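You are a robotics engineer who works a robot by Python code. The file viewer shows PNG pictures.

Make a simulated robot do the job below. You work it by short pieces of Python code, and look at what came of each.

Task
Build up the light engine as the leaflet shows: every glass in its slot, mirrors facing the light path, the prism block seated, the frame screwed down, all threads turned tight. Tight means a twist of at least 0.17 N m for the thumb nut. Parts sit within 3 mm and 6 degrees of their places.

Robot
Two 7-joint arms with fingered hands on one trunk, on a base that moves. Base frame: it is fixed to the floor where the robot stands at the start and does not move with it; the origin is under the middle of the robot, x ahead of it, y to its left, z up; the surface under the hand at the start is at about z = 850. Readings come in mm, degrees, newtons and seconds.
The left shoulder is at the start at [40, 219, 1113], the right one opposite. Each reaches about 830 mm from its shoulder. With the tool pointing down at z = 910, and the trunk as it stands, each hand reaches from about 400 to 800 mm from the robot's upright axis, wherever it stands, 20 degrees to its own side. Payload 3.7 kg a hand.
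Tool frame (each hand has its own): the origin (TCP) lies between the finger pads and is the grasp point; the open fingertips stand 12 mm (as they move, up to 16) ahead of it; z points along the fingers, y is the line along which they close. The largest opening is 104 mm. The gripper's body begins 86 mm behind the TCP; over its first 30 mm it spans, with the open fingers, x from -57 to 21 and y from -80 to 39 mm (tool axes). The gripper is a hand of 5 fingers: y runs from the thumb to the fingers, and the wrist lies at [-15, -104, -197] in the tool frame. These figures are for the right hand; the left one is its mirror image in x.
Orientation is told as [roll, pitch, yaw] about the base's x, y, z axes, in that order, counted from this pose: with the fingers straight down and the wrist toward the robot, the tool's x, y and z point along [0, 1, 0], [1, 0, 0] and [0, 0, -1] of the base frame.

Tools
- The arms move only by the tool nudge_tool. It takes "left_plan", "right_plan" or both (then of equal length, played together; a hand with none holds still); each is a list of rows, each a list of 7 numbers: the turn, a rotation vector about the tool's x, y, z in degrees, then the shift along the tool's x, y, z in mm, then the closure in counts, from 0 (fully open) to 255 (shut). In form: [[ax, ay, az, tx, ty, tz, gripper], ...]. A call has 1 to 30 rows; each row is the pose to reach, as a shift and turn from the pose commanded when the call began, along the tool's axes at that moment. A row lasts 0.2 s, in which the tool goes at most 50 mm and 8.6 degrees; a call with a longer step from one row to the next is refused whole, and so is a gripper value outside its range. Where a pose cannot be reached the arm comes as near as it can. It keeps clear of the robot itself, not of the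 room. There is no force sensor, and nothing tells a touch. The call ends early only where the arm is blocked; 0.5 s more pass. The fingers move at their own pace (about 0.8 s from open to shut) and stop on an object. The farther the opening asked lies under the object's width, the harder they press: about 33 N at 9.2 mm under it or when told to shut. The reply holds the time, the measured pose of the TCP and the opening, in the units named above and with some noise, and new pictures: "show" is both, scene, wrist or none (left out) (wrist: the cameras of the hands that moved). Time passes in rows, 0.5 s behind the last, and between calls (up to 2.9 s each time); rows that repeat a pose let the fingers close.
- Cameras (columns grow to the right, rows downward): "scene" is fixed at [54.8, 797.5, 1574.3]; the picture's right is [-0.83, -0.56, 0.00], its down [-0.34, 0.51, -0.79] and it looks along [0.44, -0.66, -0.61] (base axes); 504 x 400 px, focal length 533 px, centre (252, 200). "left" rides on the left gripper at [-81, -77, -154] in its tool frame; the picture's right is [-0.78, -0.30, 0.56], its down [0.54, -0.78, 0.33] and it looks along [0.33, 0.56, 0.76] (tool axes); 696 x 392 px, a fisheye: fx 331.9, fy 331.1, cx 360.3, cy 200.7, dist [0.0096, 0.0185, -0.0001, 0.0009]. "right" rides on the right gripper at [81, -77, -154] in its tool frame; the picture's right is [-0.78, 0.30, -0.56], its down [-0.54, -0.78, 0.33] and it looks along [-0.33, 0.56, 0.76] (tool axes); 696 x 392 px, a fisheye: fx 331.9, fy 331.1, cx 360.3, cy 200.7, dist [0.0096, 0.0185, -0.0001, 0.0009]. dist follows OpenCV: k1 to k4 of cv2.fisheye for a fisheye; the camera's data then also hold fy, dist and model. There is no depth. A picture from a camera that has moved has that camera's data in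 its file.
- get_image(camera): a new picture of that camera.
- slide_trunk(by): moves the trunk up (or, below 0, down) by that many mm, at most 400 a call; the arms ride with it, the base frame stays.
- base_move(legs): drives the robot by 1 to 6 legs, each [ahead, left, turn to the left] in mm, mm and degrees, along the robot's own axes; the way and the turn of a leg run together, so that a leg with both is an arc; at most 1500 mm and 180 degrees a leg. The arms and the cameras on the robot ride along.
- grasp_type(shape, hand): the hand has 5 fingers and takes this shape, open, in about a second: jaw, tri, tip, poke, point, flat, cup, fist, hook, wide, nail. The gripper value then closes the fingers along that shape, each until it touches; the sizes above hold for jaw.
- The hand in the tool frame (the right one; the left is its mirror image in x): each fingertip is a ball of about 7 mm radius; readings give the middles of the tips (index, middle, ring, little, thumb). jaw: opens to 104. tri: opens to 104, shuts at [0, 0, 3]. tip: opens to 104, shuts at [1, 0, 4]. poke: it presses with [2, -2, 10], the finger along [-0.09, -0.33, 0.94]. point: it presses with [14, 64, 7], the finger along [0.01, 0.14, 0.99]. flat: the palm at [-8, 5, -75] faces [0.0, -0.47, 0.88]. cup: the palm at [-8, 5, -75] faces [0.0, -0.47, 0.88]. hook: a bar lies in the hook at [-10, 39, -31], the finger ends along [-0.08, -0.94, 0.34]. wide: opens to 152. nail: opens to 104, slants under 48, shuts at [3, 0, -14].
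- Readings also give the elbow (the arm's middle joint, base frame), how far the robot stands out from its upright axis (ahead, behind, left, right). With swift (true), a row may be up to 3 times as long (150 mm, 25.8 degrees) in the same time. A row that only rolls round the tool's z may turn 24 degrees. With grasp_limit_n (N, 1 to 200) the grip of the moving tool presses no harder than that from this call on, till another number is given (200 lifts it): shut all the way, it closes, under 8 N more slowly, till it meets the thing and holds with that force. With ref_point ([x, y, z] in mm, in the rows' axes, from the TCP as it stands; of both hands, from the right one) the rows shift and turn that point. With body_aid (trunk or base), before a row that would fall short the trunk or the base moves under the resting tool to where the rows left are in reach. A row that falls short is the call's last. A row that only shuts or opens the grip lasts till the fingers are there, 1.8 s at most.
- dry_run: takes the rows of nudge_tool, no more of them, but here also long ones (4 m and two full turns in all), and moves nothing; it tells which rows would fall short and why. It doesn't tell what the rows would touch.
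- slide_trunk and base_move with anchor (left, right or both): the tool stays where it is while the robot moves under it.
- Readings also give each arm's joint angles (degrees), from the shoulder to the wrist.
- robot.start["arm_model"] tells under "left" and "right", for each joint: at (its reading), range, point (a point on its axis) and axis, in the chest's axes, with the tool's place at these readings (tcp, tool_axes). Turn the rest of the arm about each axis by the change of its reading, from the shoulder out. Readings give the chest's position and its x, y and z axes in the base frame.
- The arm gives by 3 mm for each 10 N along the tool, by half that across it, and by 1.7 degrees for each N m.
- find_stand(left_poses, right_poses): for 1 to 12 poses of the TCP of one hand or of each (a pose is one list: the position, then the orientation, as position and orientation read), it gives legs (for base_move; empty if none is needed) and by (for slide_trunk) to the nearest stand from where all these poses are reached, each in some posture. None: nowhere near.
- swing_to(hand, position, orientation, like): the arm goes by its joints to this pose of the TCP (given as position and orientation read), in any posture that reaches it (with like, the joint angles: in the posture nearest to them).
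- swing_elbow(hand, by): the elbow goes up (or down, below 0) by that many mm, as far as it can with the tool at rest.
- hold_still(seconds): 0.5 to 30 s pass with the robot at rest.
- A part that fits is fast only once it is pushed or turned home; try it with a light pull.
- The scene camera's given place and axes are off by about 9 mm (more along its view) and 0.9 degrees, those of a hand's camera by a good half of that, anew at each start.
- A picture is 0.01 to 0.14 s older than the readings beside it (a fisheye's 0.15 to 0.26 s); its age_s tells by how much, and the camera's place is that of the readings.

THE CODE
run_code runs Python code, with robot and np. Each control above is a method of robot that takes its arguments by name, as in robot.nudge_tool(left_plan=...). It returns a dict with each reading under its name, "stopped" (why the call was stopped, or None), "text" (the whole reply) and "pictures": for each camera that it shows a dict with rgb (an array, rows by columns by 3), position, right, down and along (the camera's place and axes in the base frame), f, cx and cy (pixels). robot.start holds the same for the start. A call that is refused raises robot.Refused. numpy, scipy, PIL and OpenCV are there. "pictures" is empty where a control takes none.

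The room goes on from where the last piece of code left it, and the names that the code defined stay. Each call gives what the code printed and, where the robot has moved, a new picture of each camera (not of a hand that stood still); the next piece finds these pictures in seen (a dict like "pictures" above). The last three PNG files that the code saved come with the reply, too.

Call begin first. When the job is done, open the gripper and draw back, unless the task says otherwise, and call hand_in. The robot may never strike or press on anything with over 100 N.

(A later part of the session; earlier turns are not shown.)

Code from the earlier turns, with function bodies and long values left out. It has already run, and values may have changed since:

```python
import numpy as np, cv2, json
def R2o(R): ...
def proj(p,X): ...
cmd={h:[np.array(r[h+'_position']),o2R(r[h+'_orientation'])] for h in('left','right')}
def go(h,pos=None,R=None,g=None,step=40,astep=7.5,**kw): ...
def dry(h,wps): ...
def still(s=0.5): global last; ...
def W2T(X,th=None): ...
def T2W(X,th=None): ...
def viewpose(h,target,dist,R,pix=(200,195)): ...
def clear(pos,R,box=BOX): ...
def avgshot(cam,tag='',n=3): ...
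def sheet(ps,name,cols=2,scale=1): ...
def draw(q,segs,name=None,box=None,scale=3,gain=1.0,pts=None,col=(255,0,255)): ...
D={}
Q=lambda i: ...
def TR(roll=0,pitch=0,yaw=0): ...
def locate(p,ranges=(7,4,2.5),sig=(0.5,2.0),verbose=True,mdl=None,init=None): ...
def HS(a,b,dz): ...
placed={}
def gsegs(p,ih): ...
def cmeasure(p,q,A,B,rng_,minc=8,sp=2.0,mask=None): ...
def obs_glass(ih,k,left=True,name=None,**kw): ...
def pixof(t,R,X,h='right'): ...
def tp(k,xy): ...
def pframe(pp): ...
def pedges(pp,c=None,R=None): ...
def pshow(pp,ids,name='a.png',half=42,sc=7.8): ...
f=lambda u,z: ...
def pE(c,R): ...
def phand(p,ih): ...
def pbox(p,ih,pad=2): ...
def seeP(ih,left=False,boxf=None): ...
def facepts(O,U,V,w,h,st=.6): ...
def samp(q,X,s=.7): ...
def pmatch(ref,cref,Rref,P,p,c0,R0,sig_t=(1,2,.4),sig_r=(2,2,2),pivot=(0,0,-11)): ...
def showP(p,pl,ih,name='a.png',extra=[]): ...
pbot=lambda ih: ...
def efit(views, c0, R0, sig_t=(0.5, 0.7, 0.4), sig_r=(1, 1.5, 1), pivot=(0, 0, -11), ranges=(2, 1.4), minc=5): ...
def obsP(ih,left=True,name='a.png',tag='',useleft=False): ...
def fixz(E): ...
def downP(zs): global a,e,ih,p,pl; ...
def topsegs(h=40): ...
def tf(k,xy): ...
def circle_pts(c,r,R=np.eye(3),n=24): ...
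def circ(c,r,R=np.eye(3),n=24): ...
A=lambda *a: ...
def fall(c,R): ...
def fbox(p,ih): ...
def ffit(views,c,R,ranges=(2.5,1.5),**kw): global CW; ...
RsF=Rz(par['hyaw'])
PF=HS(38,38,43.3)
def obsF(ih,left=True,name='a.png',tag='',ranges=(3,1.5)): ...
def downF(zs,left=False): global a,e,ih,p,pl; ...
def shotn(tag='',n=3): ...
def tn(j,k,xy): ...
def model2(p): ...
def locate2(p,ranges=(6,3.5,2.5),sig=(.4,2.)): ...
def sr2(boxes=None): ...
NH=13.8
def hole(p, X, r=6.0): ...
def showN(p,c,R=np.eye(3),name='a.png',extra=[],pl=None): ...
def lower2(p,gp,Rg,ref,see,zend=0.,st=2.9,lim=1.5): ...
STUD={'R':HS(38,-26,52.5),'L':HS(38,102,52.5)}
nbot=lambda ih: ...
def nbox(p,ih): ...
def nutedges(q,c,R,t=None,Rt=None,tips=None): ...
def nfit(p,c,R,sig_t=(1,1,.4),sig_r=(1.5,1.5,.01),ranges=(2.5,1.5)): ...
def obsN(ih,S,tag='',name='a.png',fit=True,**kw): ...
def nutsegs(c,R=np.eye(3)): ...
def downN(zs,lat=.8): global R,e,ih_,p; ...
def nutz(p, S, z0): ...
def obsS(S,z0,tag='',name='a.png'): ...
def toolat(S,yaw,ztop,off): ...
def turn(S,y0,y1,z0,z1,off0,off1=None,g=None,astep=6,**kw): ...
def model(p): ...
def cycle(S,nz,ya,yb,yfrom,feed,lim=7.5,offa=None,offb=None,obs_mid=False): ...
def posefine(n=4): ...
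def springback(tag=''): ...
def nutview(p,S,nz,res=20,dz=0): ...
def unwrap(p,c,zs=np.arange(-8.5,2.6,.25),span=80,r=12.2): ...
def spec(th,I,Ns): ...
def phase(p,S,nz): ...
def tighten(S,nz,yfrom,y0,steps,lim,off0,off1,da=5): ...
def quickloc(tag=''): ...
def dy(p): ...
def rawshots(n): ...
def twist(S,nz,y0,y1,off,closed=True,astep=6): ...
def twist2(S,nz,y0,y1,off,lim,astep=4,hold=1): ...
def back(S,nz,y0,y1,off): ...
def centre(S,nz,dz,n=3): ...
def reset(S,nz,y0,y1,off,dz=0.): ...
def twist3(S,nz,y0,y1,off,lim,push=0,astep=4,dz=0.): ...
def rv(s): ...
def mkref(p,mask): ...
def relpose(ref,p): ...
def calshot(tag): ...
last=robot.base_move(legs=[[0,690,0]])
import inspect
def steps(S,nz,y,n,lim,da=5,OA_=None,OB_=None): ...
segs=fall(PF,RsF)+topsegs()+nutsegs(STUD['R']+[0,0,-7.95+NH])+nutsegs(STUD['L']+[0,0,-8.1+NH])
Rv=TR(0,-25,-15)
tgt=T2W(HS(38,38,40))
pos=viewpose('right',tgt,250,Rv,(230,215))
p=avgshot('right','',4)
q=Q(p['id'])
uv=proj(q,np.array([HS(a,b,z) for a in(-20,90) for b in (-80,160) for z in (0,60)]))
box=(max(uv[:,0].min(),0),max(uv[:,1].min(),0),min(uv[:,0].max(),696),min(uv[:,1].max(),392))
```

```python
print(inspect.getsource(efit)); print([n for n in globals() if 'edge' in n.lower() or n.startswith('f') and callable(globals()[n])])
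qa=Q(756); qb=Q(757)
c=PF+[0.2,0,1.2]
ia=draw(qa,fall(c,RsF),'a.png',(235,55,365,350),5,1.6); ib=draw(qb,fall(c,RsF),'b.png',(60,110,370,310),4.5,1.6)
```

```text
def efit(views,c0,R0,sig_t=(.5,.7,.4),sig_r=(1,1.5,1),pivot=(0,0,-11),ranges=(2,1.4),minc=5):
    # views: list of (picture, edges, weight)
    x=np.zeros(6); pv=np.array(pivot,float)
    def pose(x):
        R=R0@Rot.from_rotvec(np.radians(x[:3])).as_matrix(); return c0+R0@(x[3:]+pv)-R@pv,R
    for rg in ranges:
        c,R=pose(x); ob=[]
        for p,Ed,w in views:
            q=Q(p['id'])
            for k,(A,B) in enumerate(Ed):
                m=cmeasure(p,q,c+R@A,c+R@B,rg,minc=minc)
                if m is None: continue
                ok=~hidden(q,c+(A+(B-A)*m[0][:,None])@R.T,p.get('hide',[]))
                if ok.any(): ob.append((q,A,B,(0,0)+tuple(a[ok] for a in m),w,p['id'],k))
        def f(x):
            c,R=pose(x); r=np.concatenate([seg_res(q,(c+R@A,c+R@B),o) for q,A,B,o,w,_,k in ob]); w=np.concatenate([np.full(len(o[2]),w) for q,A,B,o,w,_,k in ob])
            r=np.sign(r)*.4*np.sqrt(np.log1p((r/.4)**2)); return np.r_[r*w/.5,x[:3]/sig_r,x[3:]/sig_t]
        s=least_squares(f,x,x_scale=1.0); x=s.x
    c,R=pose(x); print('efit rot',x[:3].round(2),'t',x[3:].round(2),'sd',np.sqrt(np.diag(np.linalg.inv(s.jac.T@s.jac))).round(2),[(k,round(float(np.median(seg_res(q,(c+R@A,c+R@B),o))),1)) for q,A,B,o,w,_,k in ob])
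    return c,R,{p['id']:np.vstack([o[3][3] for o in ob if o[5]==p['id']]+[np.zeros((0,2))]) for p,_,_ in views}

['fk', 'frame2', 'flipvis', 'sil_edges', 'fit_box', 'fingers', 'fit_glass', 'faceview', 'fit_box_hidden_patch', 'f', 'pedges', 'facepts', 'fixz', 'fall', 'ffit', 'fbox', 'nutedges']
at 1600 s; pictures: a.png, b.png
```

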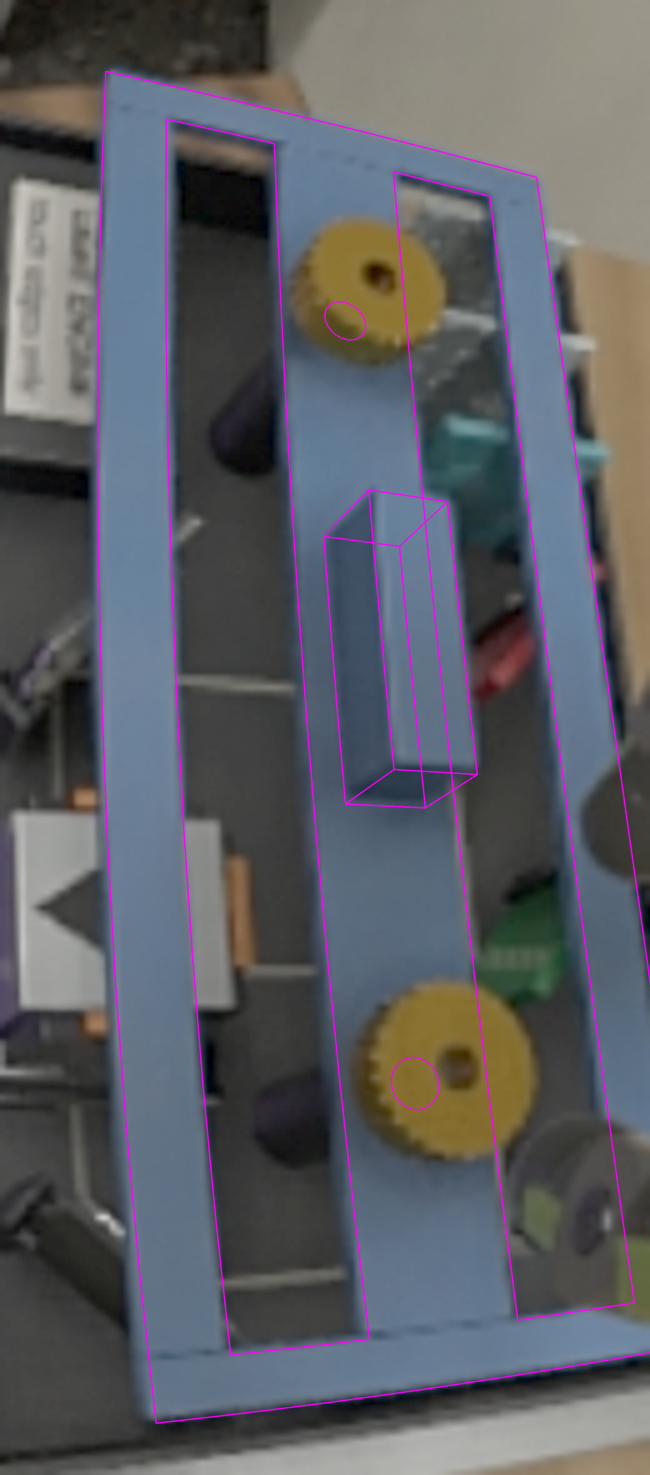

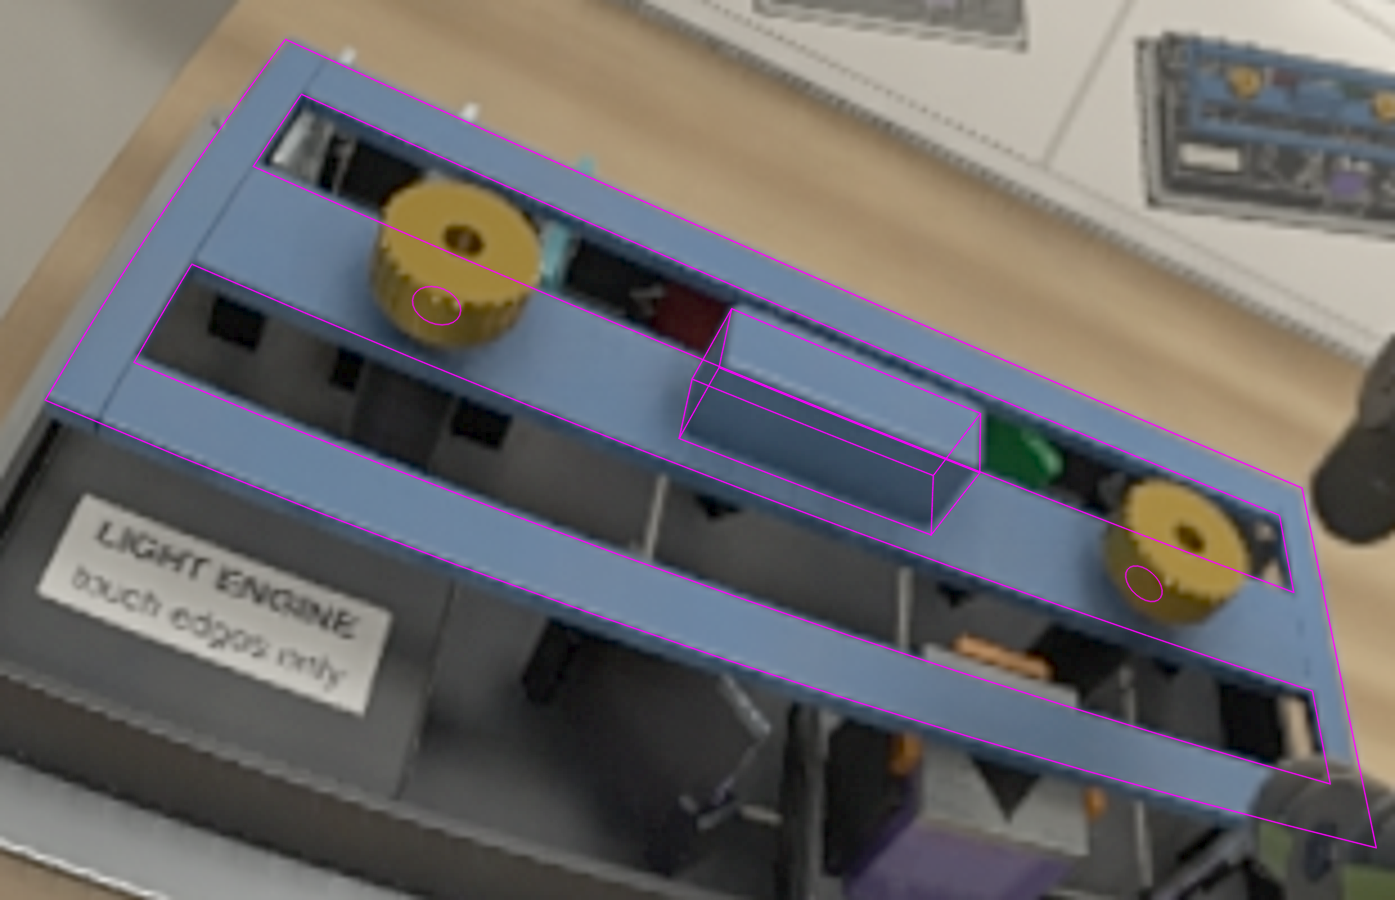

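```python
Rv=TR(0,0,45); tgt=T2W(HS(45,10,40))
pos=viewpose('right',tgt,290,Rv,(230,200)); print(W2T(pos),clear(pos,Rv)); print(dry('right',[(cmd['right'][0]+[0,0,60],cmd['right'][1]),(pos,Rv)]))
if clear(pos,Rv)[0]>40 and clear(pos,Rv)[1]>960:
    go('right',cmd['right'][0]+[0,0,60],verbose=False); go('right',pos,Rv)
    still(.7); p=avgshot('right','',4); p['placed']=list(placed); D[p['id']]=np.zeros(6); locate(p,(9,6,3.5,2.5),sig=(.5,4)); q=Q(p['id'])
    uv=proj(q,np.array([HS(a,b,z) for a in(-20,100) for b in (-80,160) for z in (0,60)])); box=(max(uv[:,0].min(),0),max(uv[:,1].min(),0),min(uv[:,0].max(),696),min(uv[:,1].max(),392)); print(box)
    draw(q,topsegs(),'a.png',box,4,1.6); draw(q,[],'b.png',box,4,1.6);
```

```text
[ 473.28553718  465.17470119 1010.10000354] (np.float64(121.0), np.float64(999.0))
every row is in reach
right fingertips at the last pose, as now bent (base frame): [[612.0, 310.0, 1006.0], [620.0, 295.0, 1006.0], [602.0, 267.0, 1066.0], [606.0, 256.0, 1072.0], [577.0, 283.0, 1007.0]]
right t 1602.9 pos [ 597.4  291.8 1010.9] ori [-0.2, 0.0, 26.4] open 28.3 err [0.5 1.7 0.8] [-0.2 -0.1 -0. ]
loc 758 D [-0.05 -0.05 -0.17  0.71  0.06  0.12] sd [0.03 0.03 0.02 0.15 0.16 0.16] n 769 med 0.14 inl 0.91
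(np.float64(134.53487332685626), np.float64(47.8547405375094), np.float64(331.263765877973), np.float64(329.6926809839788))
at 1604 s; pictures: scene, right, a.png, b.png
```

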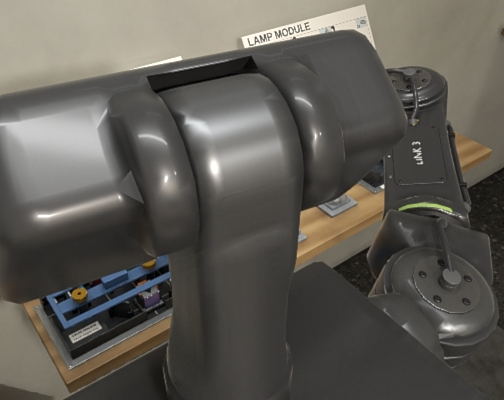

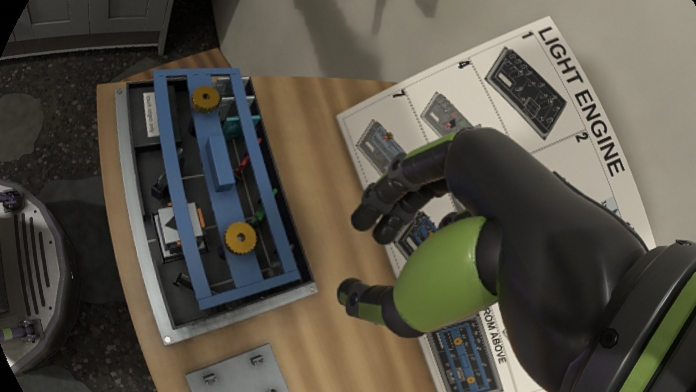

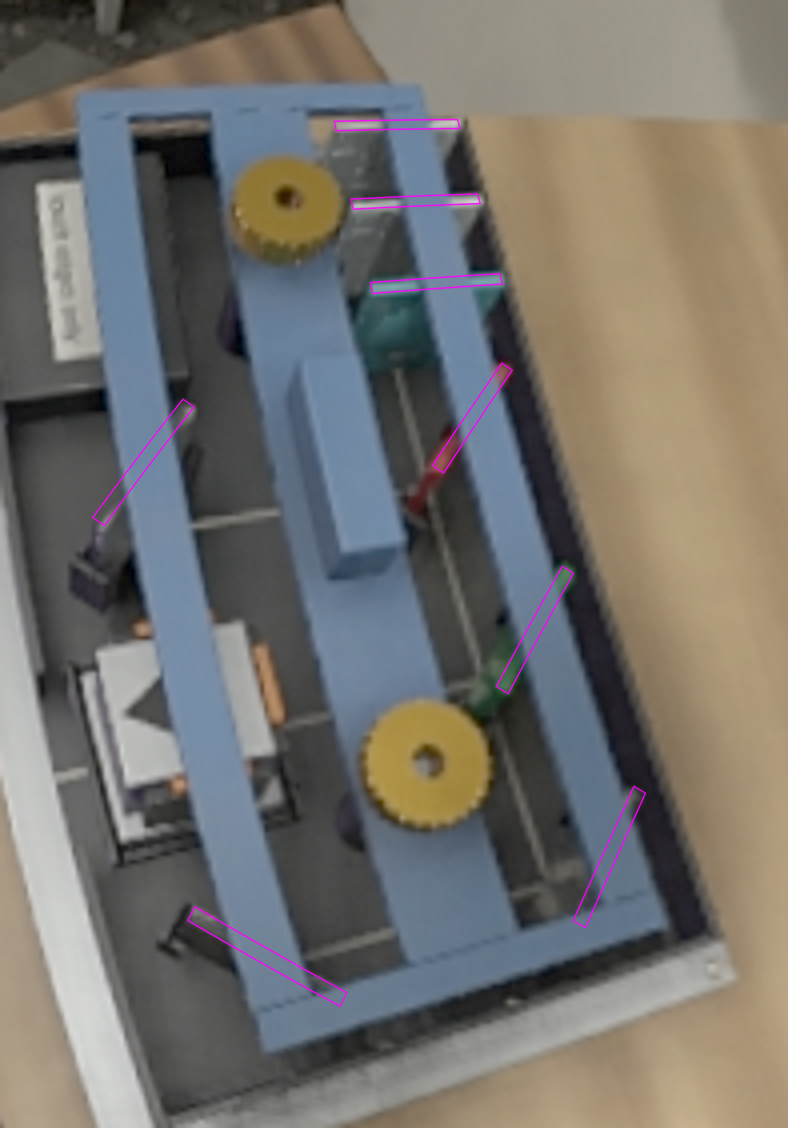

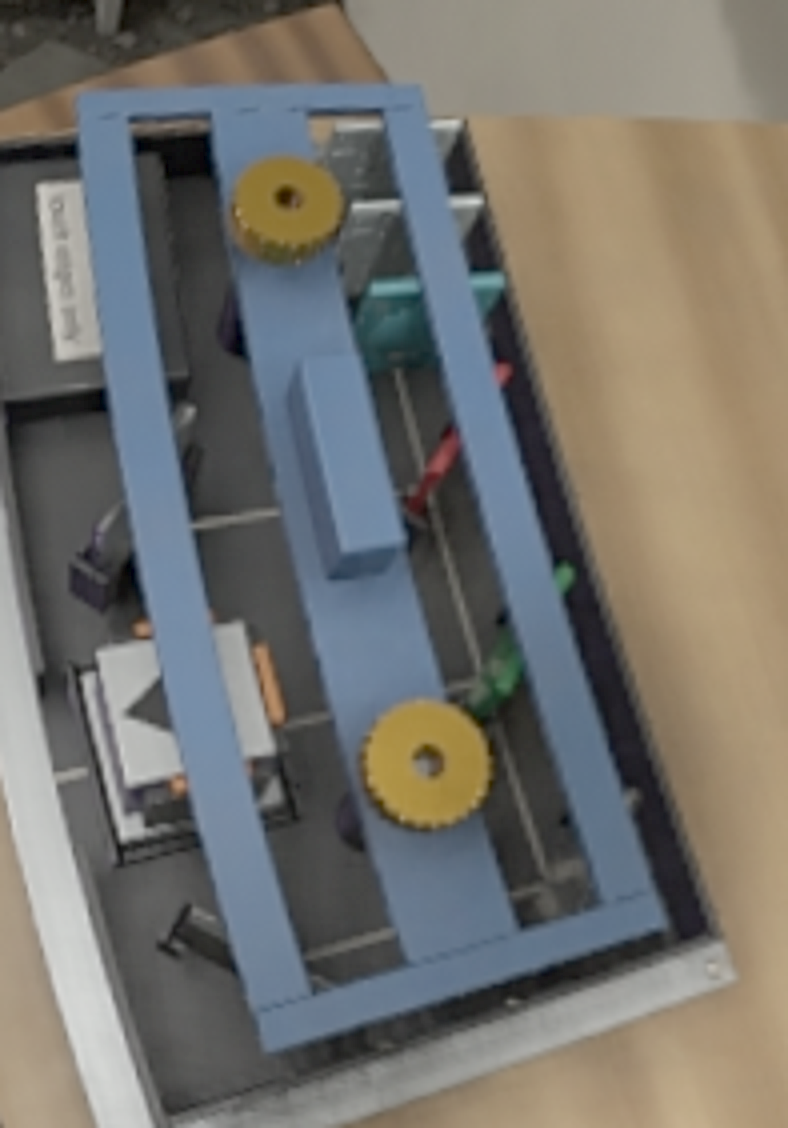

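```python
pos=T2W(np.array([400,430,1080.])); Rv=TR(0,0,20)
print(dry('right',[(pos,Rv)]))
go('right',pos,Rv,verbose=False); go('right',g=0,grasp_limit_n=200); still(1.0)
p=avgshot('right','',2); pl=avgshot('left','',2); sheet([p,pl],'a.png',cols=1,scale=1.5)
print(last['text'][:1500])
```

```text
every row is in reach
right fingertips at the last pose, as now bent (base frame): [[537.0, 292.0, 1076.0], [538.0, 275.0, 1076.0], [510.0, 257.0, 1136.0], [509.0, 245.0, 1142.0], [494.0, 282.0, 1077.0]]
right t 1610.6 pos [ 516.7  282.3 1080.5] ori [0.0, -0.2, 1.7] open 97.0 err [0.5 2.2 0.5] [ 0.  -0.2  0.3]
time: 1612.0
left_position: [716.7, 692.9, 1074.9]
left_orientation: [0.0, -60.0, -89.6]
left_opening: 103.8
left_shape: jaw
left_fingertips: [[-6.0, 58.4, 3.1], [11.1, 58.9, 3.3], [28.4, 59.3, -0.1], [42.1, 57.2, -18.8], [0.4, -59.3, 2.0]]
left_joint angles: [55.8, 55.1, -60.5, 73.4, -6.7, 57.5, 79.5]
left_elbow: [475.3, 1061.1, 1114.7]
right_position: [516.7, 282.3, 1080.5]
right_orientation: [0.0, -0.2, 1.7]
right_opening: 97.0
right_shape: tri
right_fingertips: [[9.1, 59.1, 2.9], [-8.1, 58.6, 4.0], [-25.7, -6.8, -55.8], [-36.9, -8.4, -62.4], [0.4, -59.0, 2.3]]
right_joint angles: [120.7, 62.7, -116.5, 110.6, 85.6, -52.8, 29.9]
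right_elbow: [134.6, 162.4, 1293.1]
trunk travel left (down, up): [-452.0, 19.0]
robot x, y, heading: [124.5, 684.2, -19.0]
stands out: [611.0, 302.0, 541.0, 567.0]
chest position: [126.9, 683.1, 1218.4]
chest axes: [[0.9446, -0.3282, -0.0024], [0.3282, 0.9446, -0.0001], [0.0023, -0.0007, 1.0]]
at 1614 s; pictures: scene, right, a.png
```

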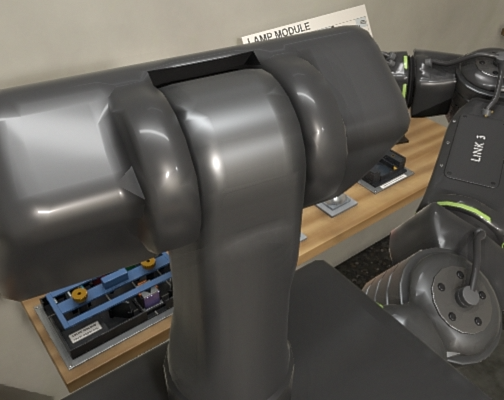

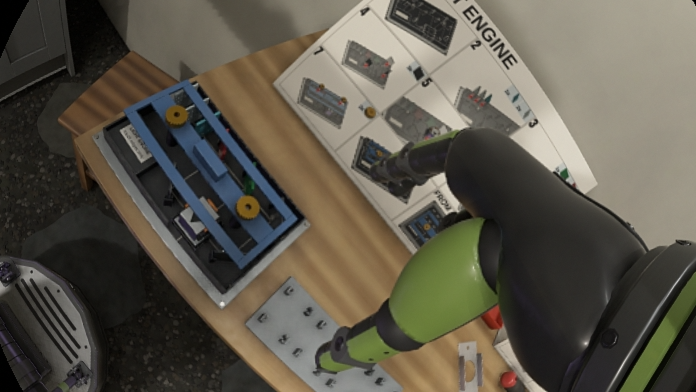

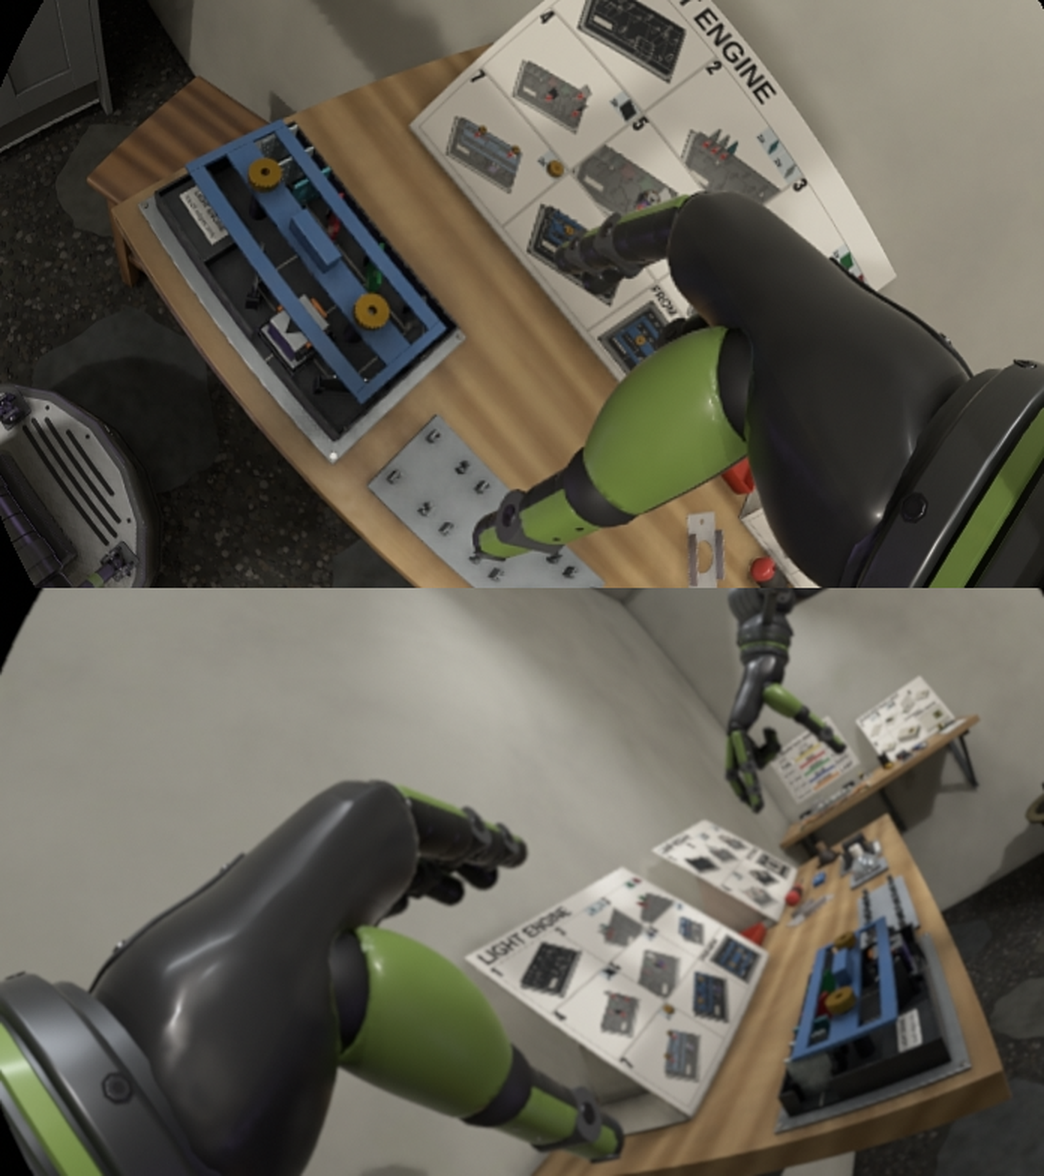

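Request:
hand_in()

```text
Handed in.
```

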